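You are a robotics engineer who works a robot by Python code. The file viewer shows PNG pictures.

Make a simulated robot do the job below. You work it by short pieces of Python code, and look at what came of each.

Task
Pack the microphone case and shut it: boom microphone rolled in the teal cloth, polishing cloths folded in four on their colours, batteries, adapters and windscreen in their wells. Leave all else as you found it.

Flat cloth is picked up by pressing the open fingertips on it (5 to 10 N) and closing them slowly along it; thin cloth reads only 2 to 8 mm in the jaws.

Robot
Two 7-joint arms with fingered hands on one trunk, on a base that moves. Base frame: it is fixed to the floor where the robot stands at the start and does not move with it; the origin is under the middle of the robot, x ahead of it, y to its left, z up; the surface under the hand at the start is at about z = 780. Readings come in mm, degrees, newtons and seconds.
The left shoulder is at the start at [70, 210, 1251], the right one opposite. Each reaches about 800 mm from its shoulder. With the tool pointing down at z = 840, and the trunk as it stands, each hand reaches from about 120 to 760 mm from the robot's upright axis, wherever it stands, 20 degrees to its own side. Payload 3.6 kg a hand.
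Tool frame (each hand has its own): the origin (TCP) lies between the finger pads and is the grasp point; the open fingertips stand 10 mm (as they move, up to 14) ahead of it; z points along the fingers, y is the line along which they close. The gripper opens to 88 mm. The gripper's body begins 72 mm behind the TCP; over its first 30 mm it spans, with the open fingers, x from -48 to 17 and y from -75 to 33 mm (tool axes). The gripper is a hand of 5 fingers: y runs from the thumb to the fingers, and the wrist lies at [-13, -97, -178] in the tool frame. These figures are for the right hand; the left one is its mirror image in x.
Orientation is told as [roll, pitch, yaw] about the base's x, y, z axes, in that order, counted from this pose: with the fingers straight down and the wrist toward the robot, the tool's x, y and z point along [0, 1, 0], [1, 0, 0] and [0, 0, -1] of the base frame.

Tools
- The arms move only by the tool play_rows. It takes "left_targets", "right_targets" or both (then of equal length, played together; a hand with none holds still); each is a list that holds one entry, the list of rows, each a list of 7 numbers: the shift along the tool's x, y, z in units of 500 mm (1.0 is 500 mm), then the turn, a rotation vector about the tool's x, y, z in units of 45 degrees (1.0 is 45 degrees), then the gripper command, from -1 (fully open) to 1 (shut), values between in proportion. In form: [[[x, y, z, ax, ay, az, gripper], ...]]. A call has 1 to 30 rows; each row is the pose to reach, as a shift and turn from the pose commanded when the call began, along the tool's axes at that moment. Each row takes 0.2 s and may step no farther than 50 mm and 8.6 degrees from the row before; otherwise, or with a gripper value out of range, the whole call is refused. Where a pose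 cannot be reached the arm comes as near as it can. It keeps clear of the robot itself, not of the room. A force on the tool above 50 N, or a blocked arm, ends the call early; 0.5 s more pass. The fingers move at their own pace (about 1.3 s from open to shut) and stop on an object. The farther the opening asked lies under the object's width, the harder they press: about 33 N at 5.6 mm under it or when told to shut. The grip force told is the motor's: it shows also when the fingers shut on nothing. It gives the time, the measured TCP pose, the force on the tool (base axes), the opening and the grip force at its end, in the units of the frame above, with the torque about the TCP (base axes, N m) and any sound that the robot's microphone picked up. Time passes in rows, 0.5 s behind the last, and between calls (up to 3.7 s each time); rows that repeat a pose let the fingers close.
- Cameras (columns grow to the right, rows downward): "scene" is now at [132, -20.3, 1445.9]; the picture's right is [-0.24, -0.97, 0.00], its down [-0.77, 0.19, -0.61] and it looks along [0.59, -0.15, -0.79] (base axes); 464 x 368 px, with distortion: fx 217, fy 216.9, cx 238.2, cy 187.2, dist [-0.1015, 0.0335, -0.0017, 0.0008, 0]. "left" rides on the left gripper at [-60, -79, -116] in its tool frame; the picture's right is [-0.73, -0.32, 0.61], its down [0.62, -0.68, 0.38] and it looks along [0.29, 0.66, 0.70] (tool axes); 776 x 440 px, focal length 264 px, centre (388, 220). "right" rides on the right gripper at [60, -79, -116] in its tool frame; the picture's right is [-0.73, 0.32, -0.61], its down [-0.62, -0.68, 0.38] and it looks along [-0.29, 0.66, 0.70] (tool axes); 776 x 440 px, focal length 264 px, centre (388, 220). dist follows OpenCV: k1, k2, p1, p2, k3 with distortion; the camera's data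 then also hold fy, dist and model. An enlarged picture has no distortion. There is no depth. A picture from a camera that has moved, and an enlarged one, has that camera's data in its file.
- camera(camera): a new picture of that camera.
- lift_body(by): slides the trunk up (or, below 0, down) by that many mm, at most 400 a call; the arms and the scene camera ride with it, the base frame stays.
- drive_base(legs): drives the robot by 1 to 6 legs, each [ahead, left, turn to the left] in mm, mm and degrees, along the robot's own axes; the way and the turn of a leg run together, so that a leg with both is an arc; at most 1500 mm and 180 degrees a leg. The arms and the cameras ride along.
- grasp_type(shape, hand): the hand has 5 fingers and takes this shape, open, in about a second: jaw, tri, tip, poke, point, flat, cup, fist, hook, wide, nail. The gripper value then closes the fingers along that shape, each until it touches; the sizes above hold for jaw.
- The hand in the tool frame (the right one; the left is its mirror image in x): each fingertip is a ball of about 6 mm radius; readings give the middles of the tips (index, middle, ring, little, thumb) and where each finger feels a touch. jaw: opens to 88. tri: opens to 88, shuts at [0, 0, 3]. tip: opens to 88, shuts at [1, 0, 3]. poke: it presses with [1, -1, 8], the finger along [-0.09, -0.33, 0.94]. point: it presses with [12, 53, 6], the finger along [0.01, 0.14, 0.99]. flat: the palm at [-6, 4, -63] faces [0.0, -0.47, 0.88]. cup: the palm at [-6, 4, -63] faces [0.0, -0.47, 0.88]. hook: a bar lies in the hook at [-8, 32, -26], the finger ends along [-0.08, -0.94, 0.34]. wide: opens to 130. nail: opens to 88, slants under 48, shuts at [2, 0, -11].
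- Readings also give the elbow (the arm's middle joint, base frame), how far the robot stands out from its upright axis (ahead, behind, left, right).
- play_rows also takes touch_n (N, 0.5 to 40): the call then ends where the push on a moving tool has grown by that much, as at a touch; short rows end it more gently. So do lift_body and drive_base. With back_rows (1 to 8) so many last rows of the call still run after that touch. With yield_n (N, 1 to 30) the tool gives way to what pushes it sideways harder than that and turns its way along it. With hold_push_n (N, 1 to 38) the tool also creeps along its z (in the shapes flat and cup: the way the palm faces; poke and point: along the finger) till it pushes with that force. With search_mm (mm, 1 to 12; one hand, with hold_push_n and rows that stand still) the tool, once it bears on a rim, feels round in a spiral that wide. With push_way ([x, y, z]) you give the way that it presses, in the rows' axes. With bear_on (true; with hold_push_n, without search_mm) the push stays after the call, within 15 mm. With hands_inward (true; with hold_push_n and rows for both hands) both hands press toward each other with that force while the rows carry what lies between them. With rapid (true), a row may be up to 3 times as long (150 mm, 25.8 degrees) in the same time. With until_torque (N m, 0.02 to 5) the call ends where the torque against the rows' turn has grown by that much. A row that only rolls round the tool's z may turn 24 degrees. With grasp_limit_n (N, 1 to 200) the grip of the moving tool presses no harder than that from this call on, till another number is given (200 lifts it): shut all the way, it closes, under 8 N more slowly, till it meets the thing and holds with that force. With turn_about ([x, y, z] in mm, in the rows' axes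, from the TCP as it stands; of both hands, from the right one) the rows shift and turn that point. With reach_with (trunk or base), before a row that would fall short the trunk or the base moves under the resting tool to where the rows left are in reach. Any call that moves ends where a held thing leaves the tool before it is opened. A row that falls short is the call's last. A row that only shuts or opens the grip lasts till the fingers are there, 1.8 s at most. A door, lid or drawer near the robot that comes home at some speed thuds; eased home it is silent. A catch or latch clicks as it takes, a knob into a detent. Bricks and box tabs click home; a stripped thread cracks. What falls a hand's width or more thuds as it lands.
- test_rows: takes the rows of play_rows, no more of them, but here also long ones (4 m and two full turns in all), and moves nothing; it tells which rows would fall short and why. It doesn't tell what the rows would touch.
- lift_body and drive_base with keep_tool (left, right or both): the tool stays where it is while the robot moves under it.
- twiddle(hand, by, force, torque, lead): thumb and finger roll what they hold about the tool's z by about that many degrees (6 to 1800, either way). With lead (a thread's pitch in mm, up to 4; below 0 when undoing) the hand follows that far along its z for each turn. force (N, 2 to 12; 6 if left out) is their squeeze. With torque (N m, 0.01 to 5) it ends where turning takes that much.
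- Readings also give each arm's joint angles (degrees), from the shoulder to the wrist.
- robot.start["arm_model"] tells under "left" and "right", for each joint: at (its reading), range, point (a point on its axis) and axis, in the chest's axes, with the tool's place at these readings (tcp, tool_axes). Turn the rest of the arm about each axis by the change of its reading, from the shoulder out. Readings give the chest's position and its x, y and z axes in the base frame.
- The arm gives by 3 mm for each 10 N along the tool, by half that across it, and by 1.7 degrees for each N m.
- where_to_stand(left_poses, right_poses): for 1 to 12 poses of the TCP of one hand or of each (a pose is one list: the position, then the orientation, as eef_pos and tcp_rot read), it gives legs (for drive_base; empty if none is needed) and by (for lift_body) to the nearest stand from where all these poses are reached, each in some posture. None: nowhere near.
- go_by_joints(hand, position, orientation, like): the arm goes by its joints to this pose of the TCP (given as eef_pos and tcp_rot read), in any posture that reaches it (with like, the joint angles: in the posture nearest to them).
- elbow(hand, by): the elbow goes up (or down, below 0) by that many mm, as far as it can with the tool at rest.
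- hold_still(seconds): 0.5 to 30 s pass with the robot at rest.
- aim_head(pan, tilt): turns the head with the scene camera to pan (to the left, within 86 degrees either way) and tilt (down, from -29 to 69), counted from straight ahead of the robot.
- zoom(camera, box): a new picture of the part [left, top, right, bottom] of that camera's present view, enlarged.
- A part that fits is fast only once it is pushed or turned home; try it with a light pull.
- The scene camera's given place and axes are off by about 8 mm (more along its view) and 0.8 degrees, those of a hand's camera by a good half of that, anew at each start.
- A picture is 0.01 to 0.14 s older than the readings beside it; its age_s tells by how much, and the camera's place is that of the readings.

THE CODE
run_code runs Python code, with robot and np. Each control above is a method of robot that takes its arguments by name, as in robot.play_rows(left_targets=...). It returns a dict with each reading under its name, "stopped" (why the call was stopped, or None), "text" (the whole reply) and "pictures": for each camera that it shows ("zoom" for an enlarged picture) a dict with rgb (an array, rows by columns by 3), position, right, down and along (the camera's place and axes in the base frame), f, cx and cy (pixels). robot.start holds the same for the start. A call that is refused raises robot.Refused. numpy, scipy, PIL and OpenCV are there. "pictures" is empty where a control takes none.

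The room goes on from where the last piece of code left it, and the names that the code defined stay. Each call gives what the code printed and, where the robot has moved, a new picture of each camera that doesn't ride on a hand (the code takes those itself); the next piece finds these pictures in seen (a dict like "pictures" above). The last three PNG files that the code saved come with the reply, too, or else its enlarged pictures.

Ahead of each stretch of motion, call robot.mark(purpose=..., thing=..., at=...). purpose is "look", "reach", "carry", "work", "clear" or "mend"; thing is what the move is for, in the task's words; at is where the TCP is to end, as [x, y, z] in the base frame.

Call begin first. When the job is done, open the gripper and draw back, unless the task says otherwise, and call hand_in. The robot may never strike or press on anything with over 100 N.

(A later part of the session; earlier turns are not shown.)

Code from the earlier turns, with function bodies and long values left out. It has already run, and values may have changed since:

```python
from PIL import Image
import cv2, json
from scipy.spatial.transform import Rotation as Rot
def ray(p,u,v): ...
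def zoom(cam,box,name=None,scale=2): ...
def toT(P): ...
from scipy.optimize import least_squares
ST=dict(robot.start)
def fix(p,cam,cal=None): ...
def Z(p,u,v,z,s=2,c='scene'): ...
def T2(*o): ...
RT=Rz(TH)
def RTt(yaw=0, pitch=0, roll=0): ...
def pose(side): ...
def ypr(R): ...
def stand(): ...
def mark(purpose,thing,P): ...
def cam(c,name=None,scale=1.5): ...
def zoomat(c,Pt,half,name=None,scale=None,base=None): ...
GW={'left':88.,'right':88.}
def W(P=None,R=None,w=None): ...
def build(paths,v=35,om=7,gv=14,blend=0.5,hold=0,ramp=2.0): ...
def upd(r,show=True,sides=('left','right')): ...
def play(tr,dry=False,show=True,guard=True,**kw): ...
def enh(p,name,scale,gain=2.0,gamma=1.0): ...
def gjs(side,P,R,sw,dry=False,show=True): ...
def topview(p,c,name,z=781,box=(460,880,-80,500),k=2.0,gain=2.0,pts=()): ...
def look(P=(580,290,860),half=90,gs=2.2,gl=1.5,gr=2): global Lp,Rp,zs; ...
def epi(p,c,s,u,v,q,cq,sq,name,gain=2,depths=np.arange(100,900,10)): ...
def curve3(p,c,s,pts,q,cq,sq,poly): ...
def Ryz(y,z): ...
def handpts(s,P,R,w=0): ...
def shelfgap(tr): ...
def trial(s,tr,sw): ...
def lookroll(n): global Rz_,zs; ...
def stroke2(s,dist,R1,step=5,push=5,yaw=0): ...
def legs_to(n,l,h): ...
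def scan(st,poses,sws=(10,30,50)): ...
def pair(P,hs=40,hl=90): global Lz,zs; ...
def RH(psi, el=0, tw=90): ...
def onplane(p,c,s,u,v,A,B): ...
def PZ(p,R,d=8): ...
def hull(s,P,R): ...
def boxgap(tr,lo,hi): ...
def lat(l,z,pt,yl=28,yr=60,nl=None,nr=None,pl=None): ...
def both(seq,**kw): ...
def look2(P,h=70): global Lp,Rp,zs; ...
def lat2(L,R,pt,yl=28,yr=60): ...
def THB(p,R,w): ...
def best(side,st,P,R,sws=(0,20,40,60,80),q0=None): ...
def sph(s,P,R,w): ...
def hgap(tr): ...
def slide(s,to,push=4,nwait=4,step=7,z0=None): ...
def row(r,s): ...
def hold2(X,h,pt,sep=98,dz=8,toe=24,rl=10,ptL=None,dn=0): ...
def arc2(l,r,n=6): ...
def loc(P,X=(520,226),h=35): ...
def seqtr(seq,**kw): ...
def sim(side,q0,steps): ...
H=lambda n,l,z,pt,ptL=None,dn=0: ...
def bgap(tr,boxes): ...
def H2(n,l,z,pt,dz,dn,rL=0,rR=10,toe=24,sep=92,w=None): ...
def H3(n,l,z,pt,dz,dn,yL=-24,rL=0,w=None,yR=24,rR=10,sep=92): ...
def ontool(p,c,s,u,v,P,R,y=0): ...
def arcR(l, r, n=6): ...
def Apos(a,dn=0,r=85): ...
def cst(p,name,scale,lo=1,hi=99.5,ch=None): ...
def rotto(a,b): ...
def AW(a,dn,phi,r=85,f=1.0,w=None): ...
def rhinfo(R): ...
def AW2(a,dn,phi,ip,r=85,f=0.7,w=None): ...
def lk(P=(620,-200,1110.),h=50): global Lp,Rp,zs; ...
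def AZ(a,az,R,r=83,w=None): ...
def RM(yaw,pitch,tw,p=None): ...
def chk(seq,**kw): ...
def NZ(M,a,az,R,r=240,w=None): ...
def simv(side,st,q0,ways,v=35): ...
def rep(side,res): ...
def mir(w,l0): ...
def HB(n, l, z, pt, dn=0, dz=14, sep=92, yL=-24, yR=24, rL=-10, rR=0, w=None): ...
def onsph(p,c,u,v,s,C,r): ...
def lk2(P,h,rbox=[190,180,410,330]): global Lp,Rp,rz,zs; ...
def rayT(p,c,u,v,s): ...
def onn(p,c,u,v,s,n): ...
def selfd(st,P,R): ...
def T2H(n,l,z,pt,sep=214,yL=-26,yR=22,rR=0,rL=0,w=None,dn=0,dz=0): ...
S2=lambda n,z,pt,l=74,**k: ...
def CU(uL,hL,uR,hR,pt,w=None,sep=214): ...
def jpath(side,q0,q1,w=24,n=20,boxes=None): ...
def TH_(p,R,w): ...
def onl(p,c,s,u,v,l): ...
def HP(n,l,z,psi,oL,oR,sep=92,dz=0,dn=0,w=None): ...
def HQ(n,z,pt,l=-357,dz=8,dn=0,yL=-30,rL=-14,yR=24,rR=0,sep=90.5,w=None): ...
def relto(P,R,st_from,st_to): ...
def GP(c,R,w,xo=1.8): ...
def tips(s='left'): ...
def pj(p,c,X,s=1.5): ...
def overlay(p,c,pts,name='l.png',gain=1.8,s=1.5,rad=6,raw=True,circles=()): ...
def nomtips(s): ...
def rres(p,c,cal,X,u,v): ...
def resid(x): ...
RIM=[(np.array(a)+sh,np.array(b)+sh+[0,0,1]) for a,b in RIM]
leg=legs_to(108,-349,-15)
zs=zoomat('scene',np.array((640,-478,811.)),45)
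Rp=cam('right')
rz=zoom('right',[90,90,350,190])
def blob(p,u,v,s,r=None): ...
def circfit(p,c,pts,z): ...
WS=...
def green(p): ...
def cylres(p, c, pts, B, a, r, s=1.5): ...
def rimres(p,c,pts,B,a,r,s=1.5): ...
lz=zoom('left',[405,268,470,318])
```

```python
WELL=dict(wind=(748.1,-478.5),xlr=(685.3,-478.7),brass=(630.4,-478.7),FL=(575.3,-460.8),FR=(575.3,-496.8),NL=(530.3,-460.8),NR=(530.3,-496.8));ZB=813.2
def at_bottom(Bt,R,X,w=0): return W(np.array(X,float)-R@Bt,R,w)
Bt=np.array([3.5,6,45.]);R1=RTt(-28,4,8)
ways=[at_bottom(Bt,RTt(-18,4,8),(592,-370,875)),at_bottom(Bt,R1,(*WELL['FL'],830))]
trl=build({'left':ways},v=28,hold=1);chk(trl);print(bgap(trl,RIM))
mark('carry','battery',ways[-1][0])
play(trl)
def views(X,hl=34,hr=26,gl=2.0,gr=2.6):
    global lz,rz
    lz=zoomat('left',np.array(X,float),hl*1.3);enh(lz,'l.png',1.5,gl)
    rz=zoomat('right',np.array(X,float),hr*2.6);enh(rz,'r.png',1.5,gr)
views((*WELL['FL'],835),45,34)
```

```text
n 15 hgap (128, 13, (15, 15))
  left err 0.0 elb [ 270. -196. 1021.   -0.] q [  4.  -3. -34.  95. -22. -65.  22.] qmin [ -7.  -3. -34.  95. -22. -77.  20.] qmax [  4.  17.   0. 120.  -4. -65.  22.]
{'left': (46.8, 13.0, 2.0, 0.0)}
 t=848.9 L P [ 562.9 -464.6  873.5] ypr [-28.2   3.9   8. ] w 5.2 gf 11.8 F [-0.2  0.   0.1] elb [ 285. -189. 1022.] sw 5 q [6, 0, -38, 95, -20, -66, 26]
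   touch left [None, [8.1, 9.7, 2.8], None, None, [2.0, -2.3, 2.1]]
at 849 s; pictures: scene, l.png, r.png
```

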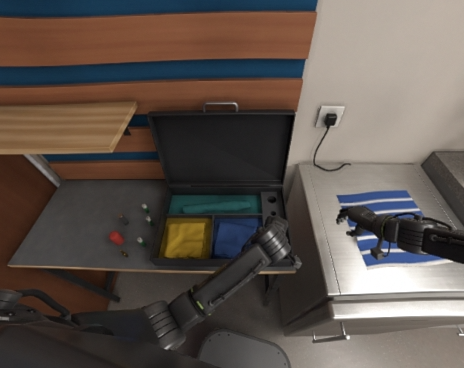

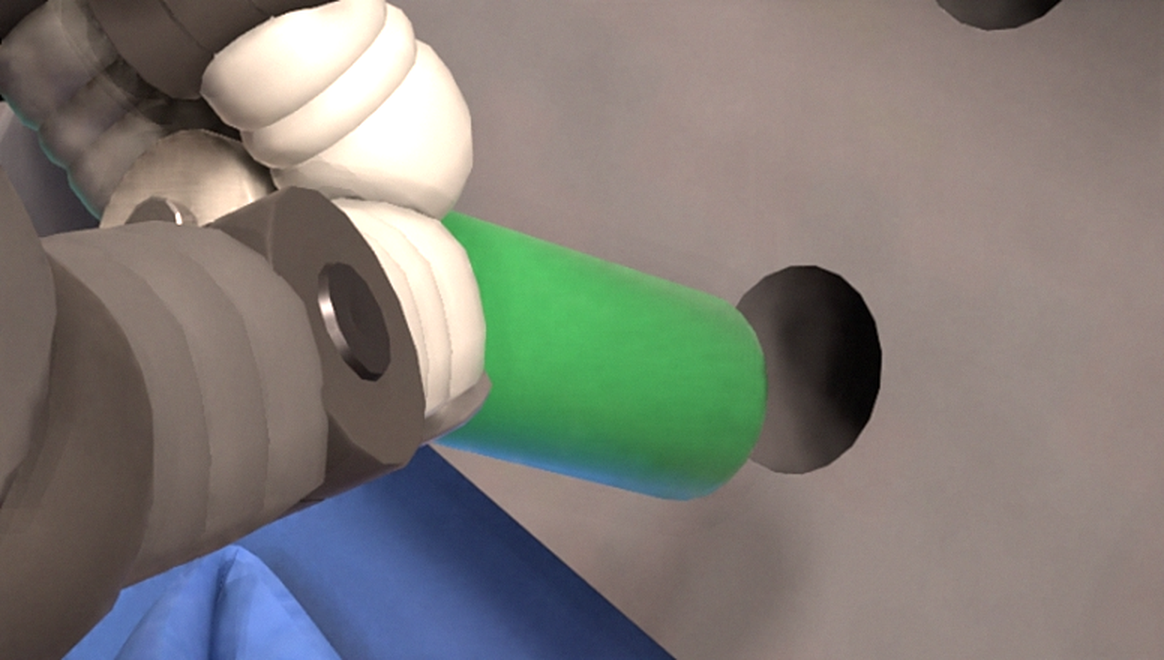

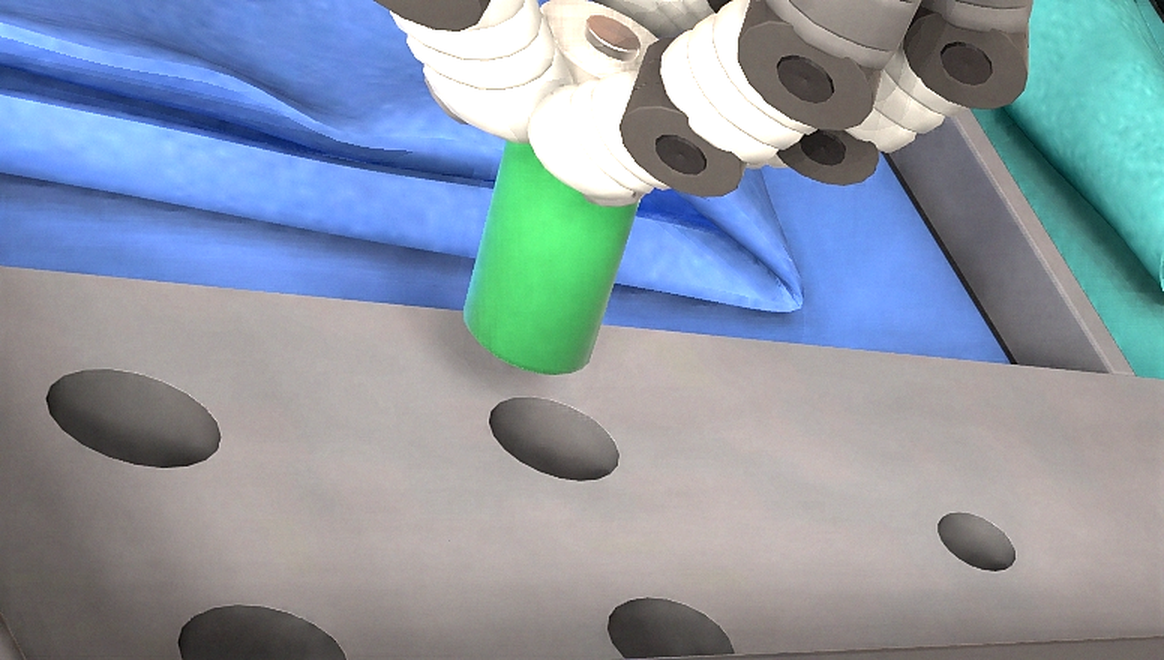

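```python
from scipy.ndimage import map_coordinates
def camT(p,c,dP=np.zeros(3)):
    q=fix(p,c);return dict(O=toT(q['position'])+dP,M=np.array([RT.T@q[k] for k in('right','down','along')]),f=q['f'],cx=q['cx'],cy=q['cy'],im=cv2.GaussianBlur(p['rgb'].astype(np.float32),(0,0),0.9))
def prj(C,X):
    Y=(np.atleast_2d(X)-C['O'])@C['M'].T;return np.stack([C['cx']+C['f']*Y[:,0]/Y[:,2],C['cy']+C['f']*Y[:,1]/Y[:,2]],1)
def basis(a):
    e1=np.cross(a,[1,0,0.]);e1/=np.linalg.norm(e1);return e1,np.cross(a,e1)
def cyl_outline(C,B,a,r,hs,nr=14,bev=0.0):
    v=C['O']-B;v=v-a*(v@a);D=np.linalg.norm(v);v/=D;w=np.cross(a,v);t=np.arccos(r/D);P=[];N=[]
    for sg in(1,-1):
        nn=np.cos(t)*v+sg*np.sin(t)*w
        for h in hs: P.append(B+a*h+r*nn);N.append(nn)
    for th in np.linspace(-t*0.85,t*0.85,nr):
        nn=np.cos(th)*v+np.sin(th)*w;X=B+r*nn;tg=np.cross(a,nn);m=np.cross(tg,X-C['O']);m/=np.linalg.norm(m);m*=np.sign(m@(nn-a));P.append(X+bev*(a-nn)+bev*m);N.append(m)
    return np.array(P),np.array(N)
def circ_outline(Cc,r,n=40):
    th=np.linspace(0,2*np.pi,n,endpoint=False);N=np.stack([np.cos(th),np.sin(th),0*th],1);return Cc+r*N,N
def snap(C,P,N,k):
    uv=prj(C,P);d=prj(C,P+0.1*N)-uv
    return uv,d/np.linalg.norm(d,axis=1)[:,None]
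def findedge(C,uv,nrm,k):
    t=np.arange(-k,k+.01,0.25);X=uv[:,None,:]+t[None,:,None]*nrm[:,None,:]
    V=np.stack([map_coordinates(C['im'][...,j],[X[...,1]-.5,X[...,0]-.5],order=1,mode='nearest') for j in range(3)],-1)
    G=np.linalg.norm(np.gradient(V,axis=1),axis=2)*np.exp(-0.5*(t/(k*1.2))**2);j=G.argmax(1);H,Wd=C['im'].shape[:2]
    ok=(j>1)&(j<len(t)-2)&(uv[:,0]>3)&(uv[:,0]<Wd-3)&(uv[:,1]>3)&(uv[:,1]<H-3)
    return uv+t[j][:,None]*nrm,ok
def normals2d(C,P,N,tang):
    uv=prj(C,P);d=prj(C,P+0.1*tang)-uv;d/=np.linalg.norm(d,axis=1)[:,None];return uv,np.stack([-d[:,1],d[:,0]],1)
def fitwell(C,c0,r,mask=None,ks=(2.0,1.0,0.6)):
    x=np.r_[c0,r]
    for k in ks:
        P,N=circ_outline(np.r_[x[:2],ZB],x[2]);uv,nr=normals2d(C,P,N,np.cross([0,0,1],N));sc=C['f']/np.linalg.norm(P[0]-C['O'])
        E,ok=findedge(C,uv,nr,k*sc*0.8)
        if mask is not None: ok&=mask(uv,P)
        f=lambda y:np.r_[(((prj(C,circ_outline(np.r_[y[:2],ZB],y[2])[0])-E)*nr).sum(1)/sc)[ok],(y[2]-r)*3]
        so=least_squares(f,x,loss='cauchy',f_scale=0.12);x=so.x
    return x,E[ok],np.median(abs(so.fun))
def axis(y): a=np.array([y[0],y[1],1.]);return a/np.linalg.norm(a)
def fitcyl(Cs,B0,a0,r,hss,bev=0.5,ks=(4,2,1,0.6),prior=None):
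    x=np.r_[B0,a0[0]/a0[2],a0[1]/a0[2],r]
    for k in ks:
        D=[]
        for C,hs in zip(Cs,hss):
            P,N=cyl_outline(C,x[:3],axis(x[3:5]),x[5],hs,bev=bev);uv,nr=normals2d(C,P,N,np.cross(N,P-C['O'])/150);sc=C['f']/np.linalg.norm(x[:3]-C['O'])
            E,ok=findedge(C,uv,nr,k*sc);D.append((E,nr,ok,sc))
        def f(y):
            o=[(((prj(C,cyl_outline(C,y[:3],axis(y[3:5]),y[5],hs,bev=bev)[0])-E)*nr).sum(1)/sc)[ok] for C,hs,(E,nr,ok,sc) in zip(Cs,hss,D)]
            return np.r_[np.concatenate(o),(y[5]-r)*1.5,prior(y) if prior else []]
        so=least_squares(f,x,loss='cauchy',f_scale=0.1*k+0.05);x=so.x
    return x,[E[ok] for E,nr,ok,sc in D],np.median(abs(so.fun))
def draw(p,C,name,pts=(),curves=(),gain=2.0,s=1.5):
    a=np.clip(p['rgb'].astype(float)*gain,0,255).astype(np.uint8);a=np.array(Image.fromarray(a).resize((int(a.shape[1]*s),int(a.shape[0]*s)),Image.LANCZOS))
    for E in pts:
        for u,v in E: cv2.circle(a,(int(u*s),int(v*s)),2,(255,0,0),-1)
    for X,col in curves: cv2.polylines(a,[np.round(prj(C,X)*s).astype(np.int32)],True,col,1,cv2.LINE_AA)
    Image.fromarray(a).save(name)
def ring(B,a,r):
    e1,e2=basis(a);th=np.linspace(0,2*np.pi,40);return B+r*(np.cos(th)[:,None]*e1+np.sin(th)[:,None]*e2)
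def hidden(C,B,a,r,L):
    def m(uv,P):
        d=P-C['O'];d/=np.linalg.norm(d,axis=1)[:,None];ok=np.ones(len(P),bool)
        for h in np.arange(0,L,2.):
            v=B+a*h-C['O'];X=C['O']+d*((v@a)/(d@a))[:,None];ok&=np.linalg.norm(X-(B+a*h),axis=1)>r+0.8
        t=(838.5-C['O'][2])/d[:,2];Q=C['O']+d*t[:,None];ok&=(Q[:,1]>-519.5)&(Q[:,0]>504)
        return ok
    return m
def measure(wk,rw,r,B0,a0,hl,hr,bev=0.5,ks=(4,2,1,0.6),wks=(2.0,1.0,0.6),ref=None):
    Cs=[camT(lz,'left'),camT(rz,'right')];x,Es,m=fitcyl(Cs,B0,a0,r,(hl,hr),bev,ks);WE=[];c0=np.array(WELL[wk])
    for C in Cs:
        w,E,mm=fitwell(C,c0,rw,hidden(C,x[:3],axis(x[3:5]),r,50),wks);WE.append(E);print('  well seen off',(w[:2]-c0).round(2),'r',w[2].round(2),'n',len(E),'res',mm.round(2))
        C['O']=C['O']-np.r_[w[:2]-c0,0]
    x,Es,m=fitcyl(Cs,x[:3],axis(x[3:5]),r,(hl,hr),bev,ks[1:]);a=axis(x[3:5])
    print('  bottom off',(x[:3]-np.r_[c0,ZB]).round(2),'tilt deg (n,l)',np.degrees(x[3:5]).round(1),'r',x[5].round(2),'res',m.round(2))
    for p,C,nme,E,Ew,g in zip((lz,rz),Cs,('l.png','r.png'),Es,WE,(2.0,2.6)):
        draw(p,C,nme,[E,Ew],[(ring(x[:3],a,r),(255,255,0)),(ring(x[:3]+a*30,a,r),(255,255,0)),(ring(np.r_[c0,ZB],np.array([0,0,1.]),rw),(0,255,255))],g)
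    return x[:3],a
P,R=pose('left');B0=T2((lz,'left',1.5,685,397),(rz,'right',1.5,530,331))[0];print(B0.round(1))
B,a=measure('FL',7.5,7.0,B0,np.array([0,0,1.]),np.linspace(2,24,12),np.linspace(2,22,12))
```

```text
[ 568.9 -460.   832.1]
  well seen off [-0.9 -1.7] r 7.5 n 31 res 0.04
  well seen off [1.1 0.5] r 7.58 n 40 res 0.02
  bottom off [-5.8  2.2 17.2] tilt deg (n,l) [-0.3 -0.7] r 6.97 res 0.06
at 849 s; pictures: l.png, r.png
```

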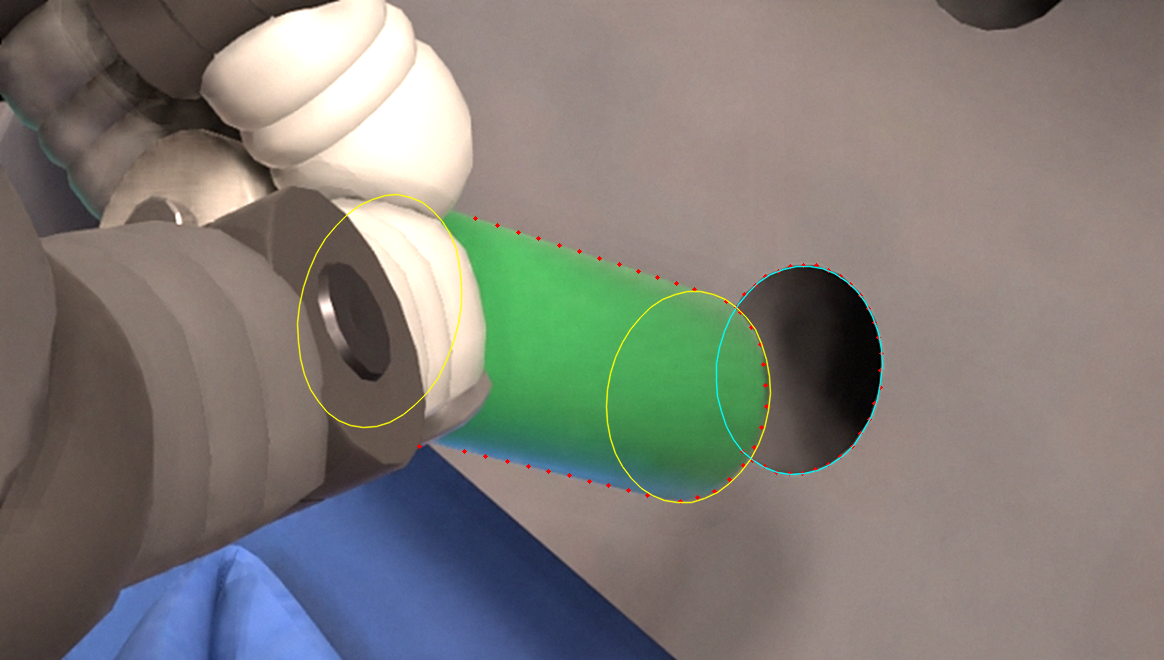

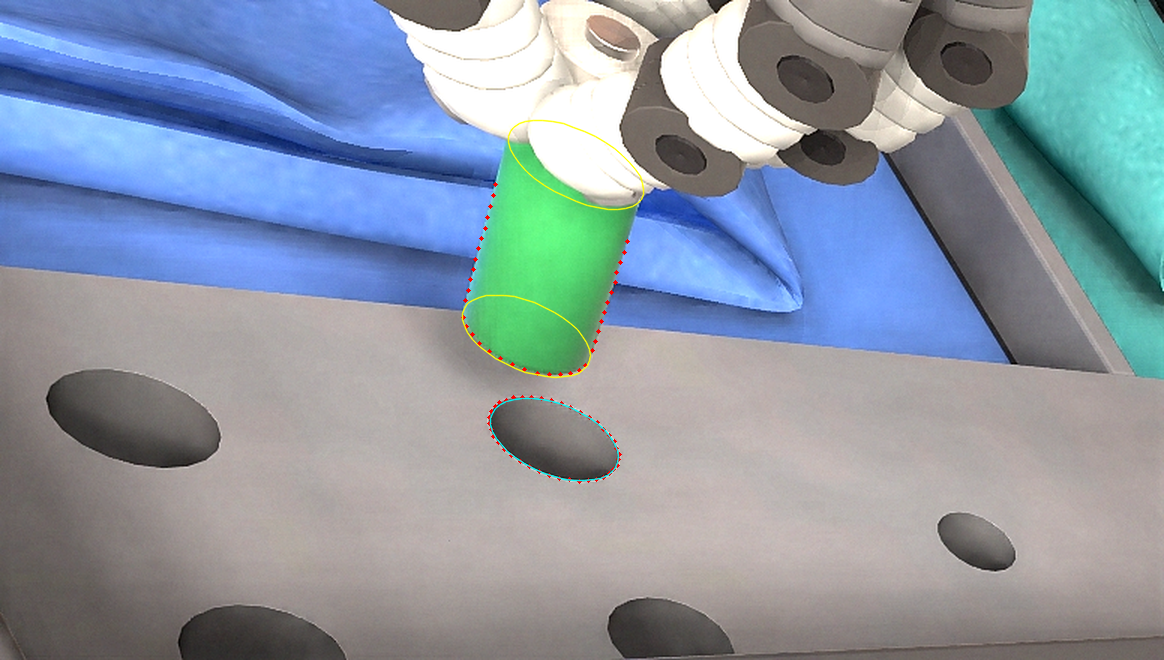

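```python
def approach(B,a,wk,h,v=7,untilt=True):
    P,R=pose('left');rv=np.cross(a,[0,0,1.]) if untilt and np.degrees(np.arccos(a[2]))>1.0 else np.zeros(3);Q=Rot.from_rotvec(rv).as_matrix()
    X=np.r_[WELL[wk],ZB+h];Pn=X+Q@(P-B);return build({'left':[W(Pn,Q@R,0)]},v=v,om=3,hold=1),X,Q@a
tr,X,a1=approach(B,a,'FL',3)
mark('carry','battery',tr['left'][-1][0]);play(tr)
views((*WELL['FL'],825),40,30)
B,a=measure('FL',7.5,7.0,X,a1,np.linspace(3,24,12),np.linspace(3,22,12),ks=(2,1.5,1,0.6))
```

```text
 t=850.3 L P [ 569.9 -467.8  858.8] ypr [-28.2   4.    8. ] w 5.2 gf 12.2 F [ 0.1 -0.2 -0.1] elb [ 298. -184. 1027.] sw 10 q [9, 2, -41, 92, -19, -64, 30]
   touch left [None, [7.3, 10.4, 2.9], None, None, [1.6, -2.1, 2.0]]
  well seen off [-1.4 -1.5] r 7.53 n 21 res 0.03
  well seen off [-0.1 -1.5] r 7.5 n 12 res 0.11
  bottom off [ 0.4 -0.3 -1.2] tilt deg (n,l) [-0.8 -0.7] r 6.95 res 0.06
at 850 s; pictures: scene, l.png, r.png
```

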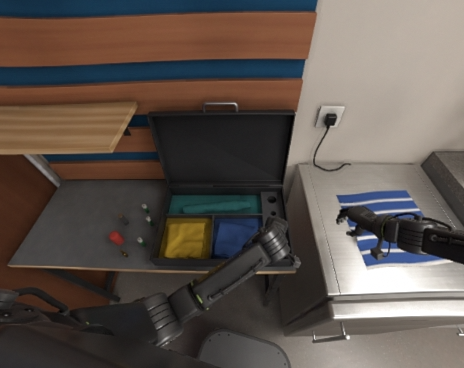

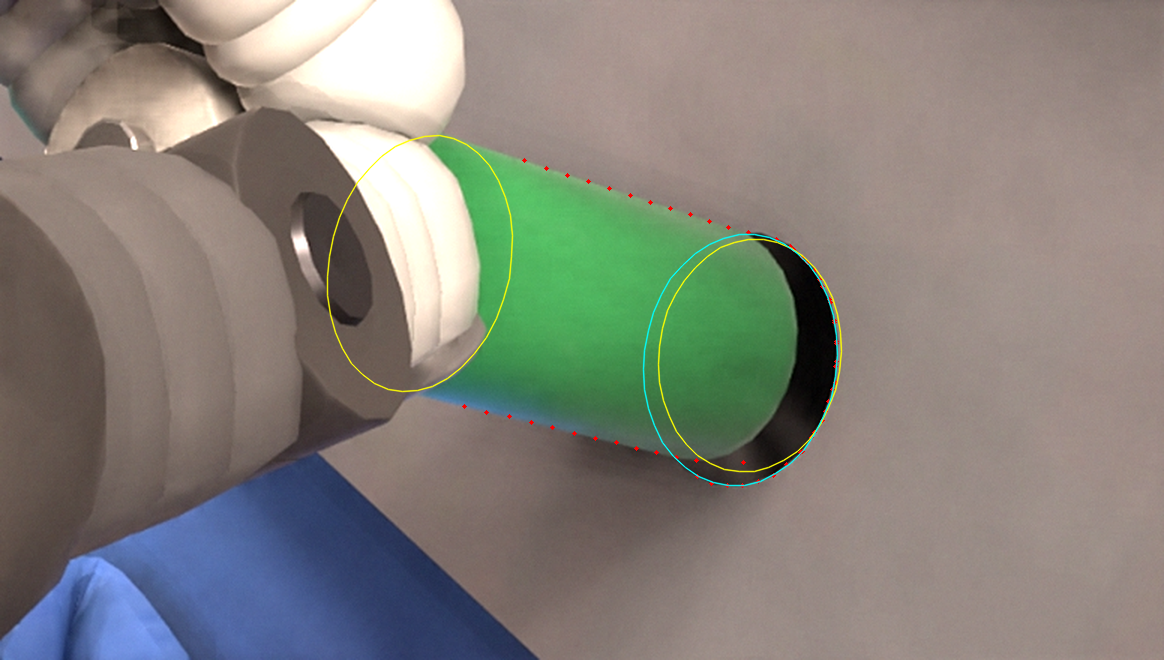

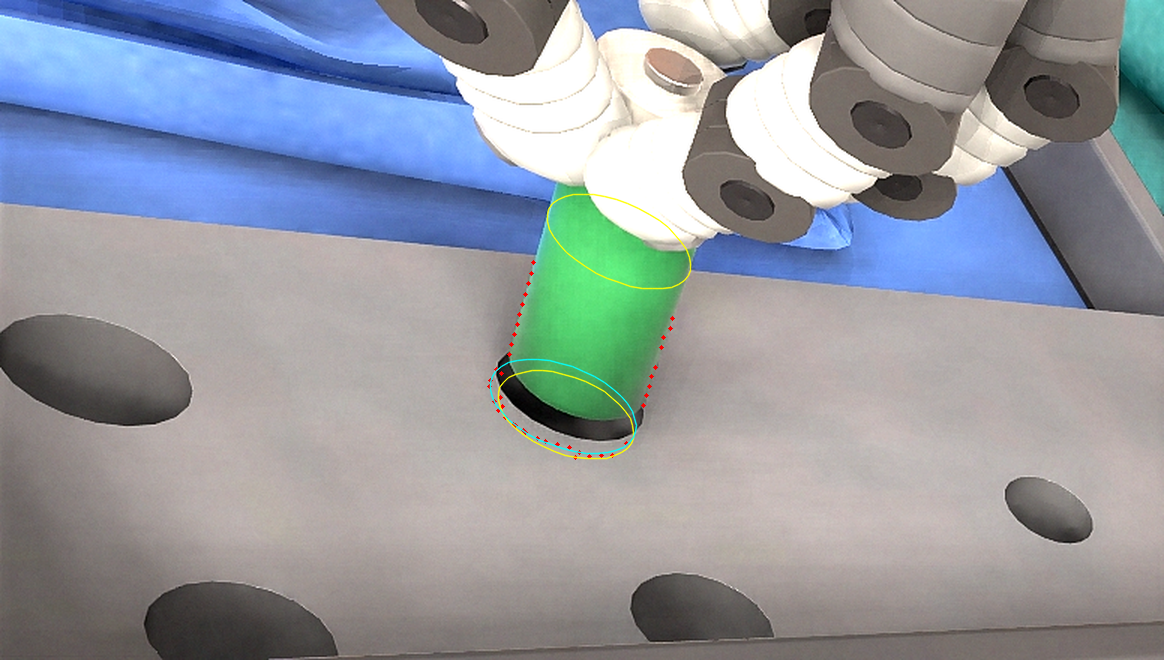

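```python
ROFF={'FL':np.array([1.1,0.5])}
def measure(wk,rw,r,B0,a0,hl,hr,bev=0.5,ks=(4,2,1,0.6),wks=(2.0,1.0,0.6),zfix=False,loff=None):
    global LOFF
    Cs=[camT(lz,'left'),camT(rz,'right',-np.r_[ROFF[wk],0])];c0=np.array(WELL[wk]);C=Cs[0]
    Bq=np.array(B0,float);lo=np.array(loff if loff is not None else LOFF)
    w,E,mm=fitwell(C,c0+lo,rw,hidden(C,Bq+np.r_[lo,0],a0,r+0.3,50),wks);WE=[E,[]];print('  L sees well off',(w[:2]-c0).round(2),'r',w[2].round(2),'n',len(E),'res',mm.round(2));LOFF=w[:2]-c0
    C['O']=C['O']-np.r_[LOFF,0]
    pr=(lambda y:[(y[2]-B0[2])*2]) if zfix else None
    x,Es,m=fitcyl(Cs,Bq,a0,r,(hl,hr),bev,ks,pr);a=axis(x[3:5])
    print('  bottom off',(x[:3]-np.r_[c0,ZB]).round(2),'tilt deg (n,l)',np.degrees(x[3:5]).round(1),'r',x[5].round(2),'res',m.round(2))
    for p,C,nme,E,Ew,g in zip((lz,rz),Cs,('l.png','r.png'),Es,WE,(2.0,2.6)):
        draw(p,C,nme,[E,Ew],[(ring(x[:3],a,r),(255,255,0)),(ring(x[:3]+a*30,a,r),(255,255,0)),(ring(np.r_[c0,ZB],np.array([0,0,1.]),rw),(0,255,255))],g)
    return x[:3],a
LOFF=np.array([-1.2,-1.6])
B,a=measure('FL',7.5,7.0,X+[0.5,-0.5,-0.5],a1,np.linspace(4,24,12),np.linspace(4,22,12),ks=(1.0,0.8,0.5),wks=(0.8,0.5),zfix=True)
```

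```text
L sees well off [-1.4 -1.5] r 7.51 n 19 res 0.02
  bottom off [ 0.3 -0.3  3.2] tilt deg (n,l) [-0.7 -0.8] r 6.97 res 0.05
at 850 s; pictures: l.png, r.png
```

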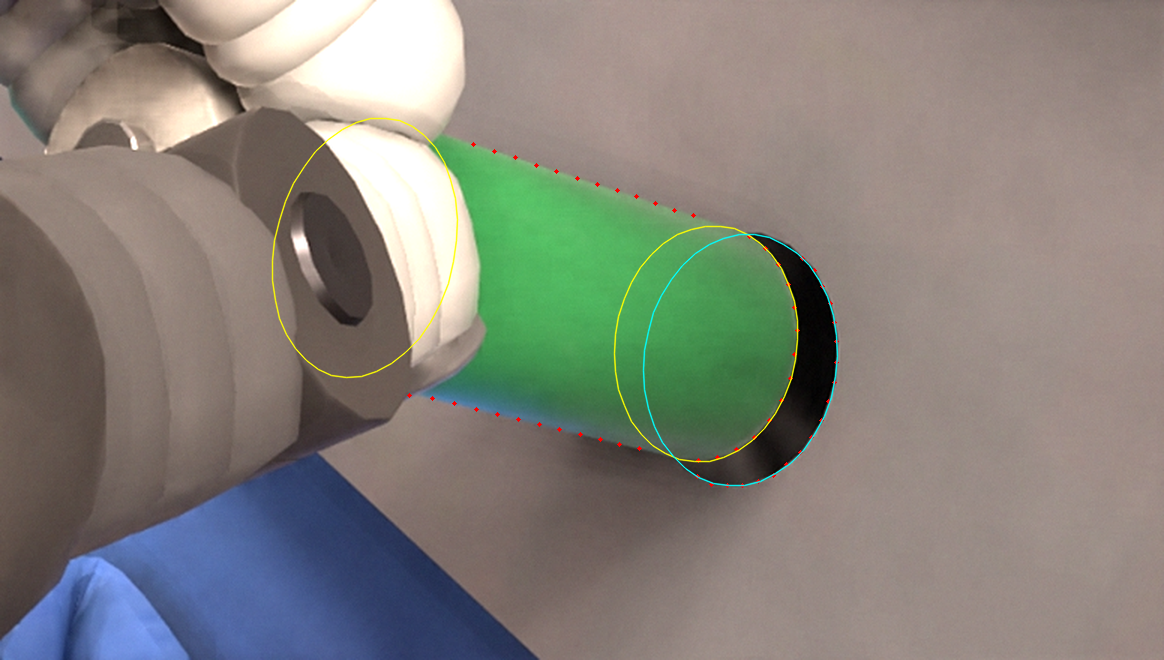

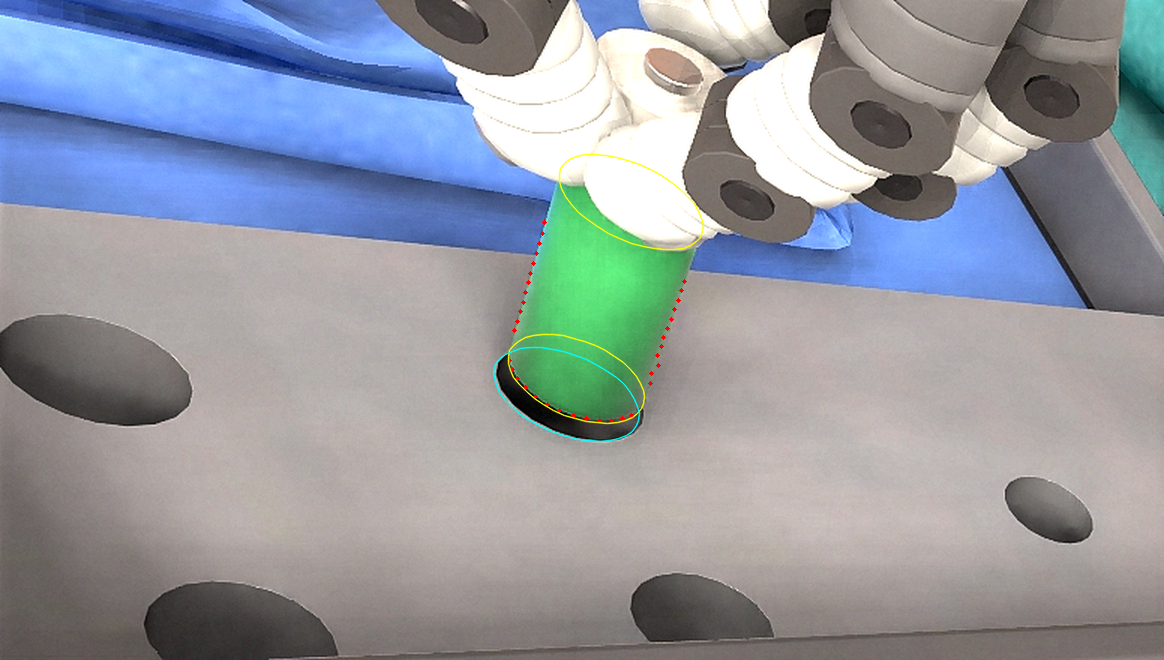

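```python
def insert(B,wk,depth=28,tn=3):
    P,R=pose('left');d=np.r_[np.array(WELL[wk])-B[:2],0];h=B[2]-ZB
    zs_=[0.5,max(1.0,h-1)]+list(np.arange(h+1,h+depth+.1,2.5))
    tr={'left':[(P+d-[0,0,z],R,0) for z in zs_]}
    r=play(tr,touch_n=tn);print('stopped:',r['stopped'],'| depth',(P[2]-pose('left')[0][2]-h).round(1));return r
mark('carry','battery',pose('left')[0]-[0,0,28])
r=insert(B,'FL')
views((*WELL['FL'],822),40,30)
```

```text
STOPPED: stopped in row 13 (left hand): the force on the tool changed by as much as was asked; the commanded pose now lies on the row's line, as far along as the tool got
 t=853.5 L P [ 567.6 -466.8  834.8] ypr [-28.2   3.9   8. ] w 5.6 gf 12.1 F [0.6 0.4 1.4] elb [ 307. -183. 1026.] sw 14 q [11, 4, -44, 87, -19, -61, 35]
   touch left [None, [8.9, 9.3, 2.2], None, None, [1.9, -1.4, 1.9]]
stopped: stopped in row 13 (left hand): the force on the tool changed by as much as was asked; the commanded pose now lies on the row's line, as far along as the tool got | depth 20.8
at 854 s; pictures: scene, l.png, r.png
```

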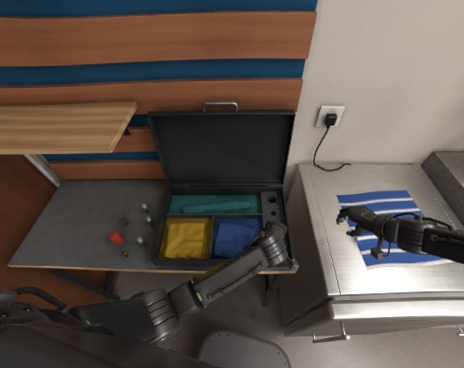

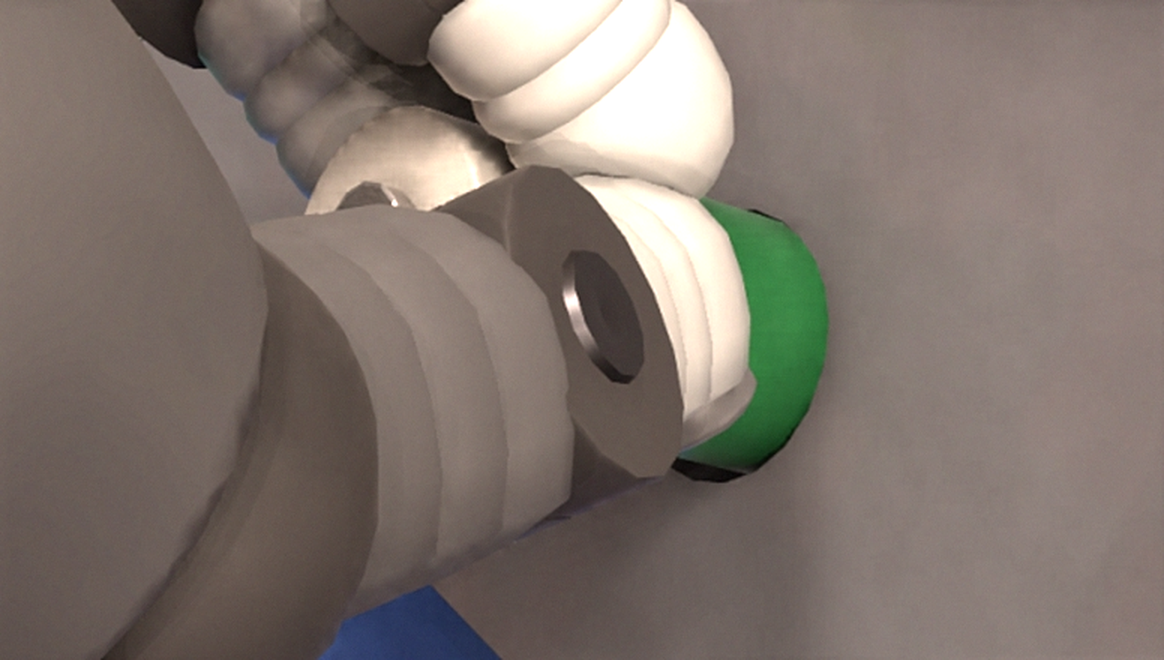

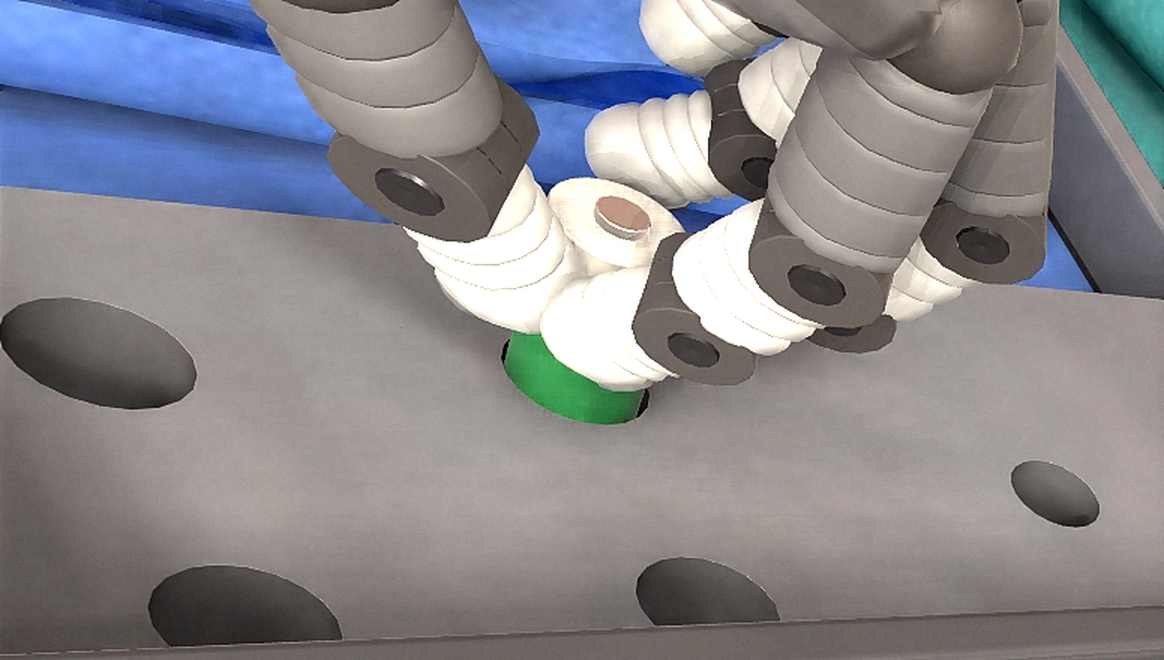

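```python
zs=zoomat('scene',np.array((620,35,810.)),40);enh(zs,'s.png',2,2.2)
rzw=zoom('right',[90,100,350,180]);C=camT(rzw,'right')
RW=dict(wind=17.35,xlr=10.0,brass=6.0,FR=7.5,NL=7.5,NR=7.5)
for k,rw in RW.items():
    w,E,mm=fitwell(C,np.array(WELL[k])+[1.1,0.4],rw,hidden(C,np.array([0,0,900.]),np.array([0,0,1.]),1,4),(1.5,1.0,0.6));ROFF[k]=w[:2]-WELL[k];print(k,ROFF[k].round(2),w[2].round(2),len(E),mm.round(2))
IT=dict(bat2=(711,13.1,830.4),bat3=(654.4,-18.1,830.4),bat4=(570.4,-8.9,830.4),brass=(527,42.8,832),xlr=(658.5,85.6,837.8),wind=(582,87,837))
print({k:pj(zs,'scene',v,2).tolist() for k,v in IT.items()})
```

```text
wind [2.3 0.7] 17.56 40 0.03
xlr [2.  0.7] 10.06 40 0.01
brass [1.7 0.6] 6.18 40 0.05
FR [1.6 0.4] 7.6 25 0.01
NL [1.3 0.5] 7.6 40 0.02
NR [1.4 0.2] 7.61 27 0.05
{'bat2': [592.0, 106.0], 'bat3': [637.0, 246.0], 'bat4': [536.0, 479.0], 'brass': [322.0, 610.0], 'xlr': [327.0, 224.0], 'wind': [238.0, 435.0]}
at 854 s; pictures: s.png
```

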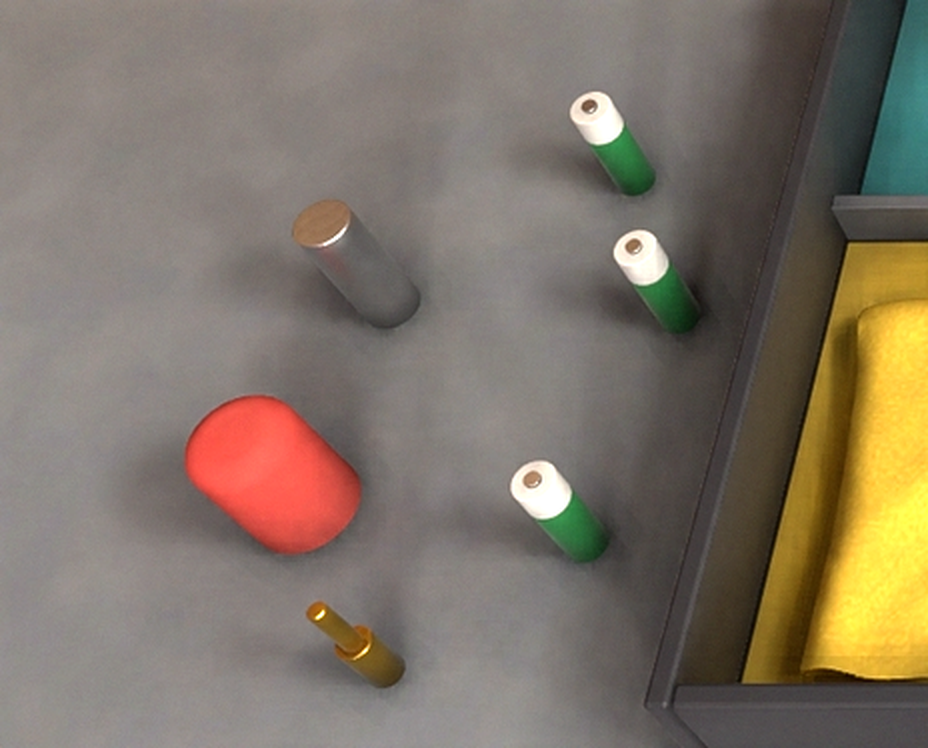

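```python
for k,uv in dict(bat2=(589,105),bat3=(633,246),bat4=(532,479),brass=(317,610),xlr=(322,222)).items(): IT[k]=Z(zs,*uv,IT[k][2])
print({k:np.round(v,1).tolist() for k,v in IT.items()})
def GP(c,R,w,xo=5.0,yo=1.0): return W(np.array(c,float)-R@np.array([xo,yo,3.]),R,w)
Rg=RTt(10,6,0)
def leave_to(nxt,Rn,wn,wo=24,hov=846,up=26,xo=5.0,yo=1.0):
    P,R=pose('left');pre=[(P,R,wo*0.6),(P,R,wo),(P+[0,0,1],R,wo)]
    g=GP((nxt[0],nxt[1],hov),Rn,wn,xo,yo);keep=GW['left'];GW['left']=wo
    Rm=Rot.from_rotvec(0.6*Rot.from_matrix(Rn@R.T).as_rotvec()).as_matrix()@R
    tr=build({'left':[W(P+[0,0,up],R,wo),W(np.r_[0.8*P[:2]+0.2*g[0][:2],895],None,wo),W(np.r_[0.12*P[:2]+0.88*g[0][:2],888],Rn,wn),g]},v=34,hold=1);GW['left']=keep
    return pre,tr
pre,tr=leave_to(IT['bat3'],Rg,28);chk(tr);print(bgap(tr,RIM));print([p[0].round().tolist() for p in tr['left']])
```

```text
{'bat2': [711.4, 14.5, 830.4], 'bat3': [654.3, -16.7, 830.4], 'bat4': [570.3, -7.7, 830.4], 'brass': [527.1, 44.4, 832.0], 'xlr': [659.4, 87.6, 837.8], 'wind': [582, 87, 837]}
n 18 hgap (139, 0, (15, 15))
  left err 0.0 elb [ 266.   47. 1091.   60.] q [-12.  41.  -1.  93.  13. -44.  41.] qmin [-12.   4. -44.  89. -18. -69.  28.] qmax [ 11.  41.  -1. 113.  13. -44.  45.]
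{'left': (18.7, 0.0, 5.0, 4.0)}
[[568.0, -466.0, 845.0], [570.0, -457.0, 862.0], [575.0, -430.0, 875.0], [581.0, -399.0, 887.0], [587.0, -368.0, 894.0], [593.0, -335.0, 894.0], [599.0, -303.0, 893.0], [606.0, -270.0, 893.0], [612.0, -238.0, 892.0], [618.0, -205.0, 891.0], [625.0, -172.0, 890.0], [631.0, -140.0, 889.0], [637.0, -107.0, 889.0], [643.0, -76.0, 884.0], [649.0, -49.0, 869.0], [652.0, -30.0, 855.0], [654.0, -22.0, 849.0], [654.0, -22.0, 849.0]]
at 854 s; pictures: none, as the robot has not moved
```

```python
def leave(pre,tr,thing,nxt):
    mark('clear',thing,tr['left'][1][0]);play({'left':pre+tr['left'][:2]} if False else {'left':pre},show=False)
    mark('reach',nxt,tr['left'][-1][0]);play(tr)
leave(pre,tr,'battery','battery')
def lookitem(k,r,hs,bev=0.5,half=50,ks=(3,2,1,0.6),top=None):
    global lz
    X=np.array(IT[k],float);lz=zoomat('left',np.r_[X[:2],808],half);C=camT(lz,'left')
    x,Es,m=fitcyl([C],np.r_[X[:2]+LO2,780.2],np.array([0,0,1.]),r,[hs],bev,ks,lambda y:[(y[2]-780.2)*5,y[3]*300,y[4]*300])
    print(k,'at',x[:3].round(2),'shift',(x[:2]-X[:2]).round(1),'r',x[5].round(2),'res',m.round(2))
    draw(lz,C,'l.png',Es,[(ring(x[:3],np.array([0,0,1.]),r),(255,255,0)),(ring(np.r_[x[:2],top or X[2]-1.5],np.array([0,0,1.]),r),(255,255,0))],1.8);return x[:2]
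LO2=np.zeros(2)
c=lookitem('bat3',7.0,np.linspace(3,44,16))
rz=zoom('right',[90,70,350,180]);enh(rz,'r.png',1.5,2.4)
```

```text
t=860.6 L P [652.1 -20.2 848.9] ypr [10.1  6.1  0. ] w 27.8 gf 0.0 F [0.5 0.4 0.2] elb [ 259.   40. 1091.] sw 59 q [-13, 40, 0, 94, 13, -44, 41]
bat3 at [654.5 -18.5 780.2] shift [ 0.3 -1.8] r 7.04 res 0.07
at 861 s; pictures: scene, l.png, r.png
```

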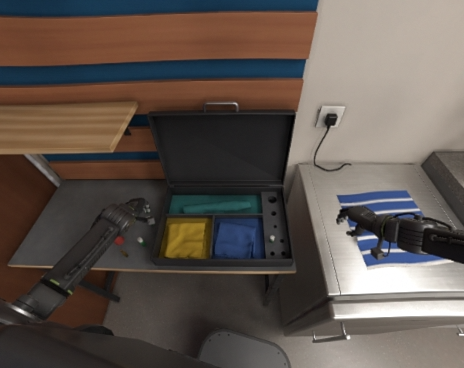

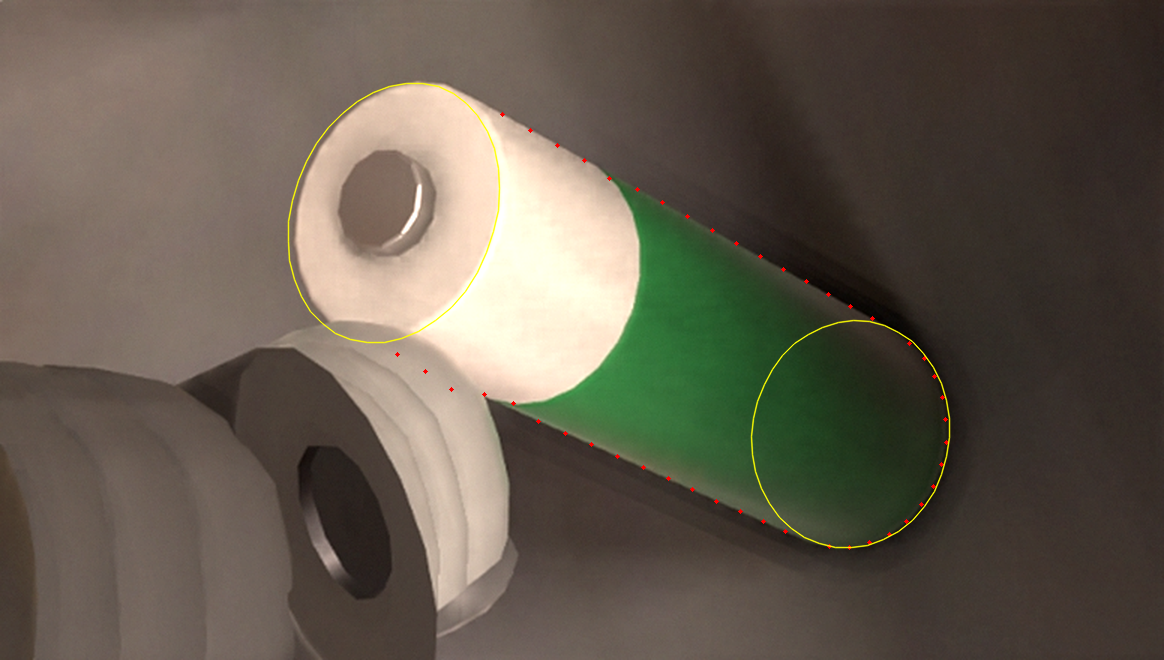

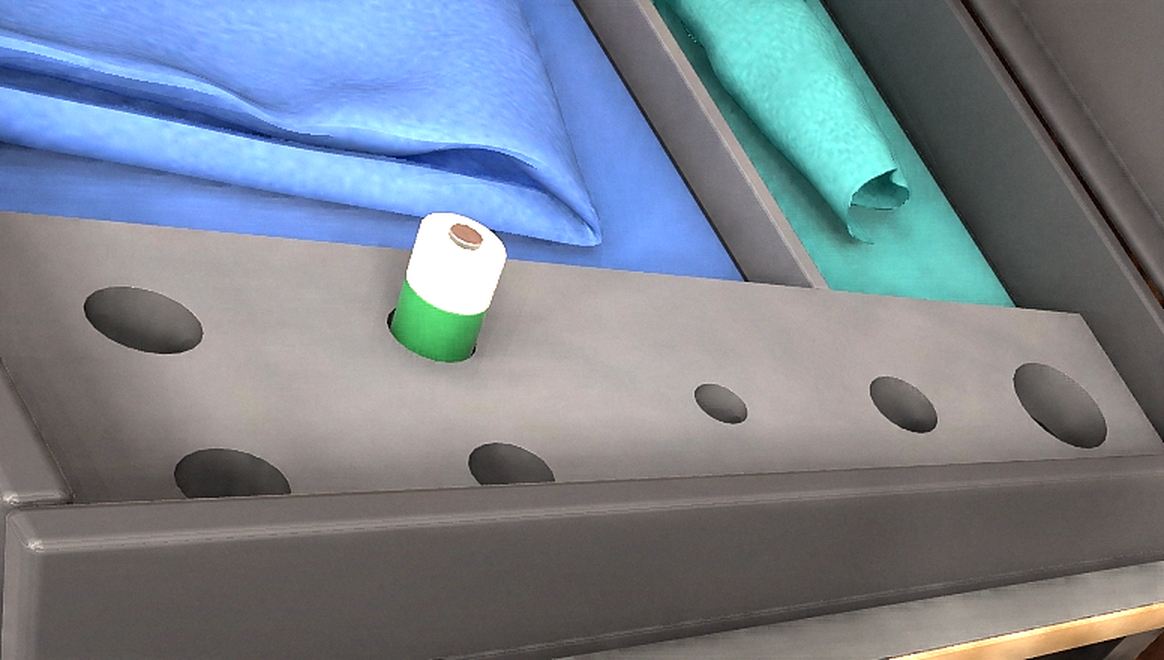

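```python
def seat(p,c,u,v,wk,s=1.5):
    C=camT(p,c,-np.r_[ROFF[wk],0] if c=='right' else np.zeros(3));zz=np.arange(800,880,0.1);uv=prj(C,np.stack([0*zz+WELL[wk][0],0*zz+WELL[wk][1],zz],1))*s;d=np.linalg.norm(uv-[u,v],axis=1);return zz[d.argmin()].round(1),d.min().round(1)
print('top of bat1',seat(rz,'right',465,235,'FL'))
def pick(c,z,R,w,thing,xo=5.0,yo=1.0,lim=12,ws=(21,16,12,8,0,0)):
    g=GP((c[0],c[1],z),R,w,xo,yo);P,_=pose('left')
    tr=build({'left':[W(np.r_[g[0][:2],P[2]-5],R,w),g]},v=10,blend=0.3)
    mark('reach',thing,g[0]);play(tr,show=False)
    g=GP((c[0],c[1],z),R,w,xo,yo);mark('work',thing,g[0])
    play({'left':[(g[0],R,x) for x in ws]},grasp_limit_n=lim)
    P,Rm=pose('left');return Rm.T@(np.array([c[0],c[1],780.2])-P),Rm.T@np.array([0,0,1.])
Bt,At=pick(c,823.5,Rg,27,'battery');print(Bt.round(1),ST['left_fingertips'])
lz=zoom('left',[340,220,500,345]);overlay(lz,'left',[],raw=False,circles=[((c[0],c[1],829),7,(255,0,0)),((c[0],c[1],780.2),7,(255,0,0))])
```

```text
top of bat1 (np.float64(839.5), np.float64(1.8))
  extra {'left_mean force': [0.0, 0.3, 0.11], 'right_mean force': [-0.01, 0.11, -0.13]}
 t=864.5 L P [653.3 -25.5 827.2] ypr [10.1  6.1  0. ] w 8.5 gf 8.1 F [-1.1 -0.5  0.1] elb [ 266.   28. 1081.] sw 57 q [-11, 38, -2, 89, 10, -40, 41]
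   touch left [[-0.3, 5.0, 1.2], [6.8, 8.8, 2.5], None, None, [0.9, -3.0, 1.6]]
[ 6.7 -2.5 47. ] [[-5.1, 5.6, 1.7], [8.7, 12.7, 3.6], [23.7, 5.5, -0.7], [35.1, 8.4, -9.6], [-1.7, -5.6, 1.2]]
at 865 s; pictures: scene, l.png
```

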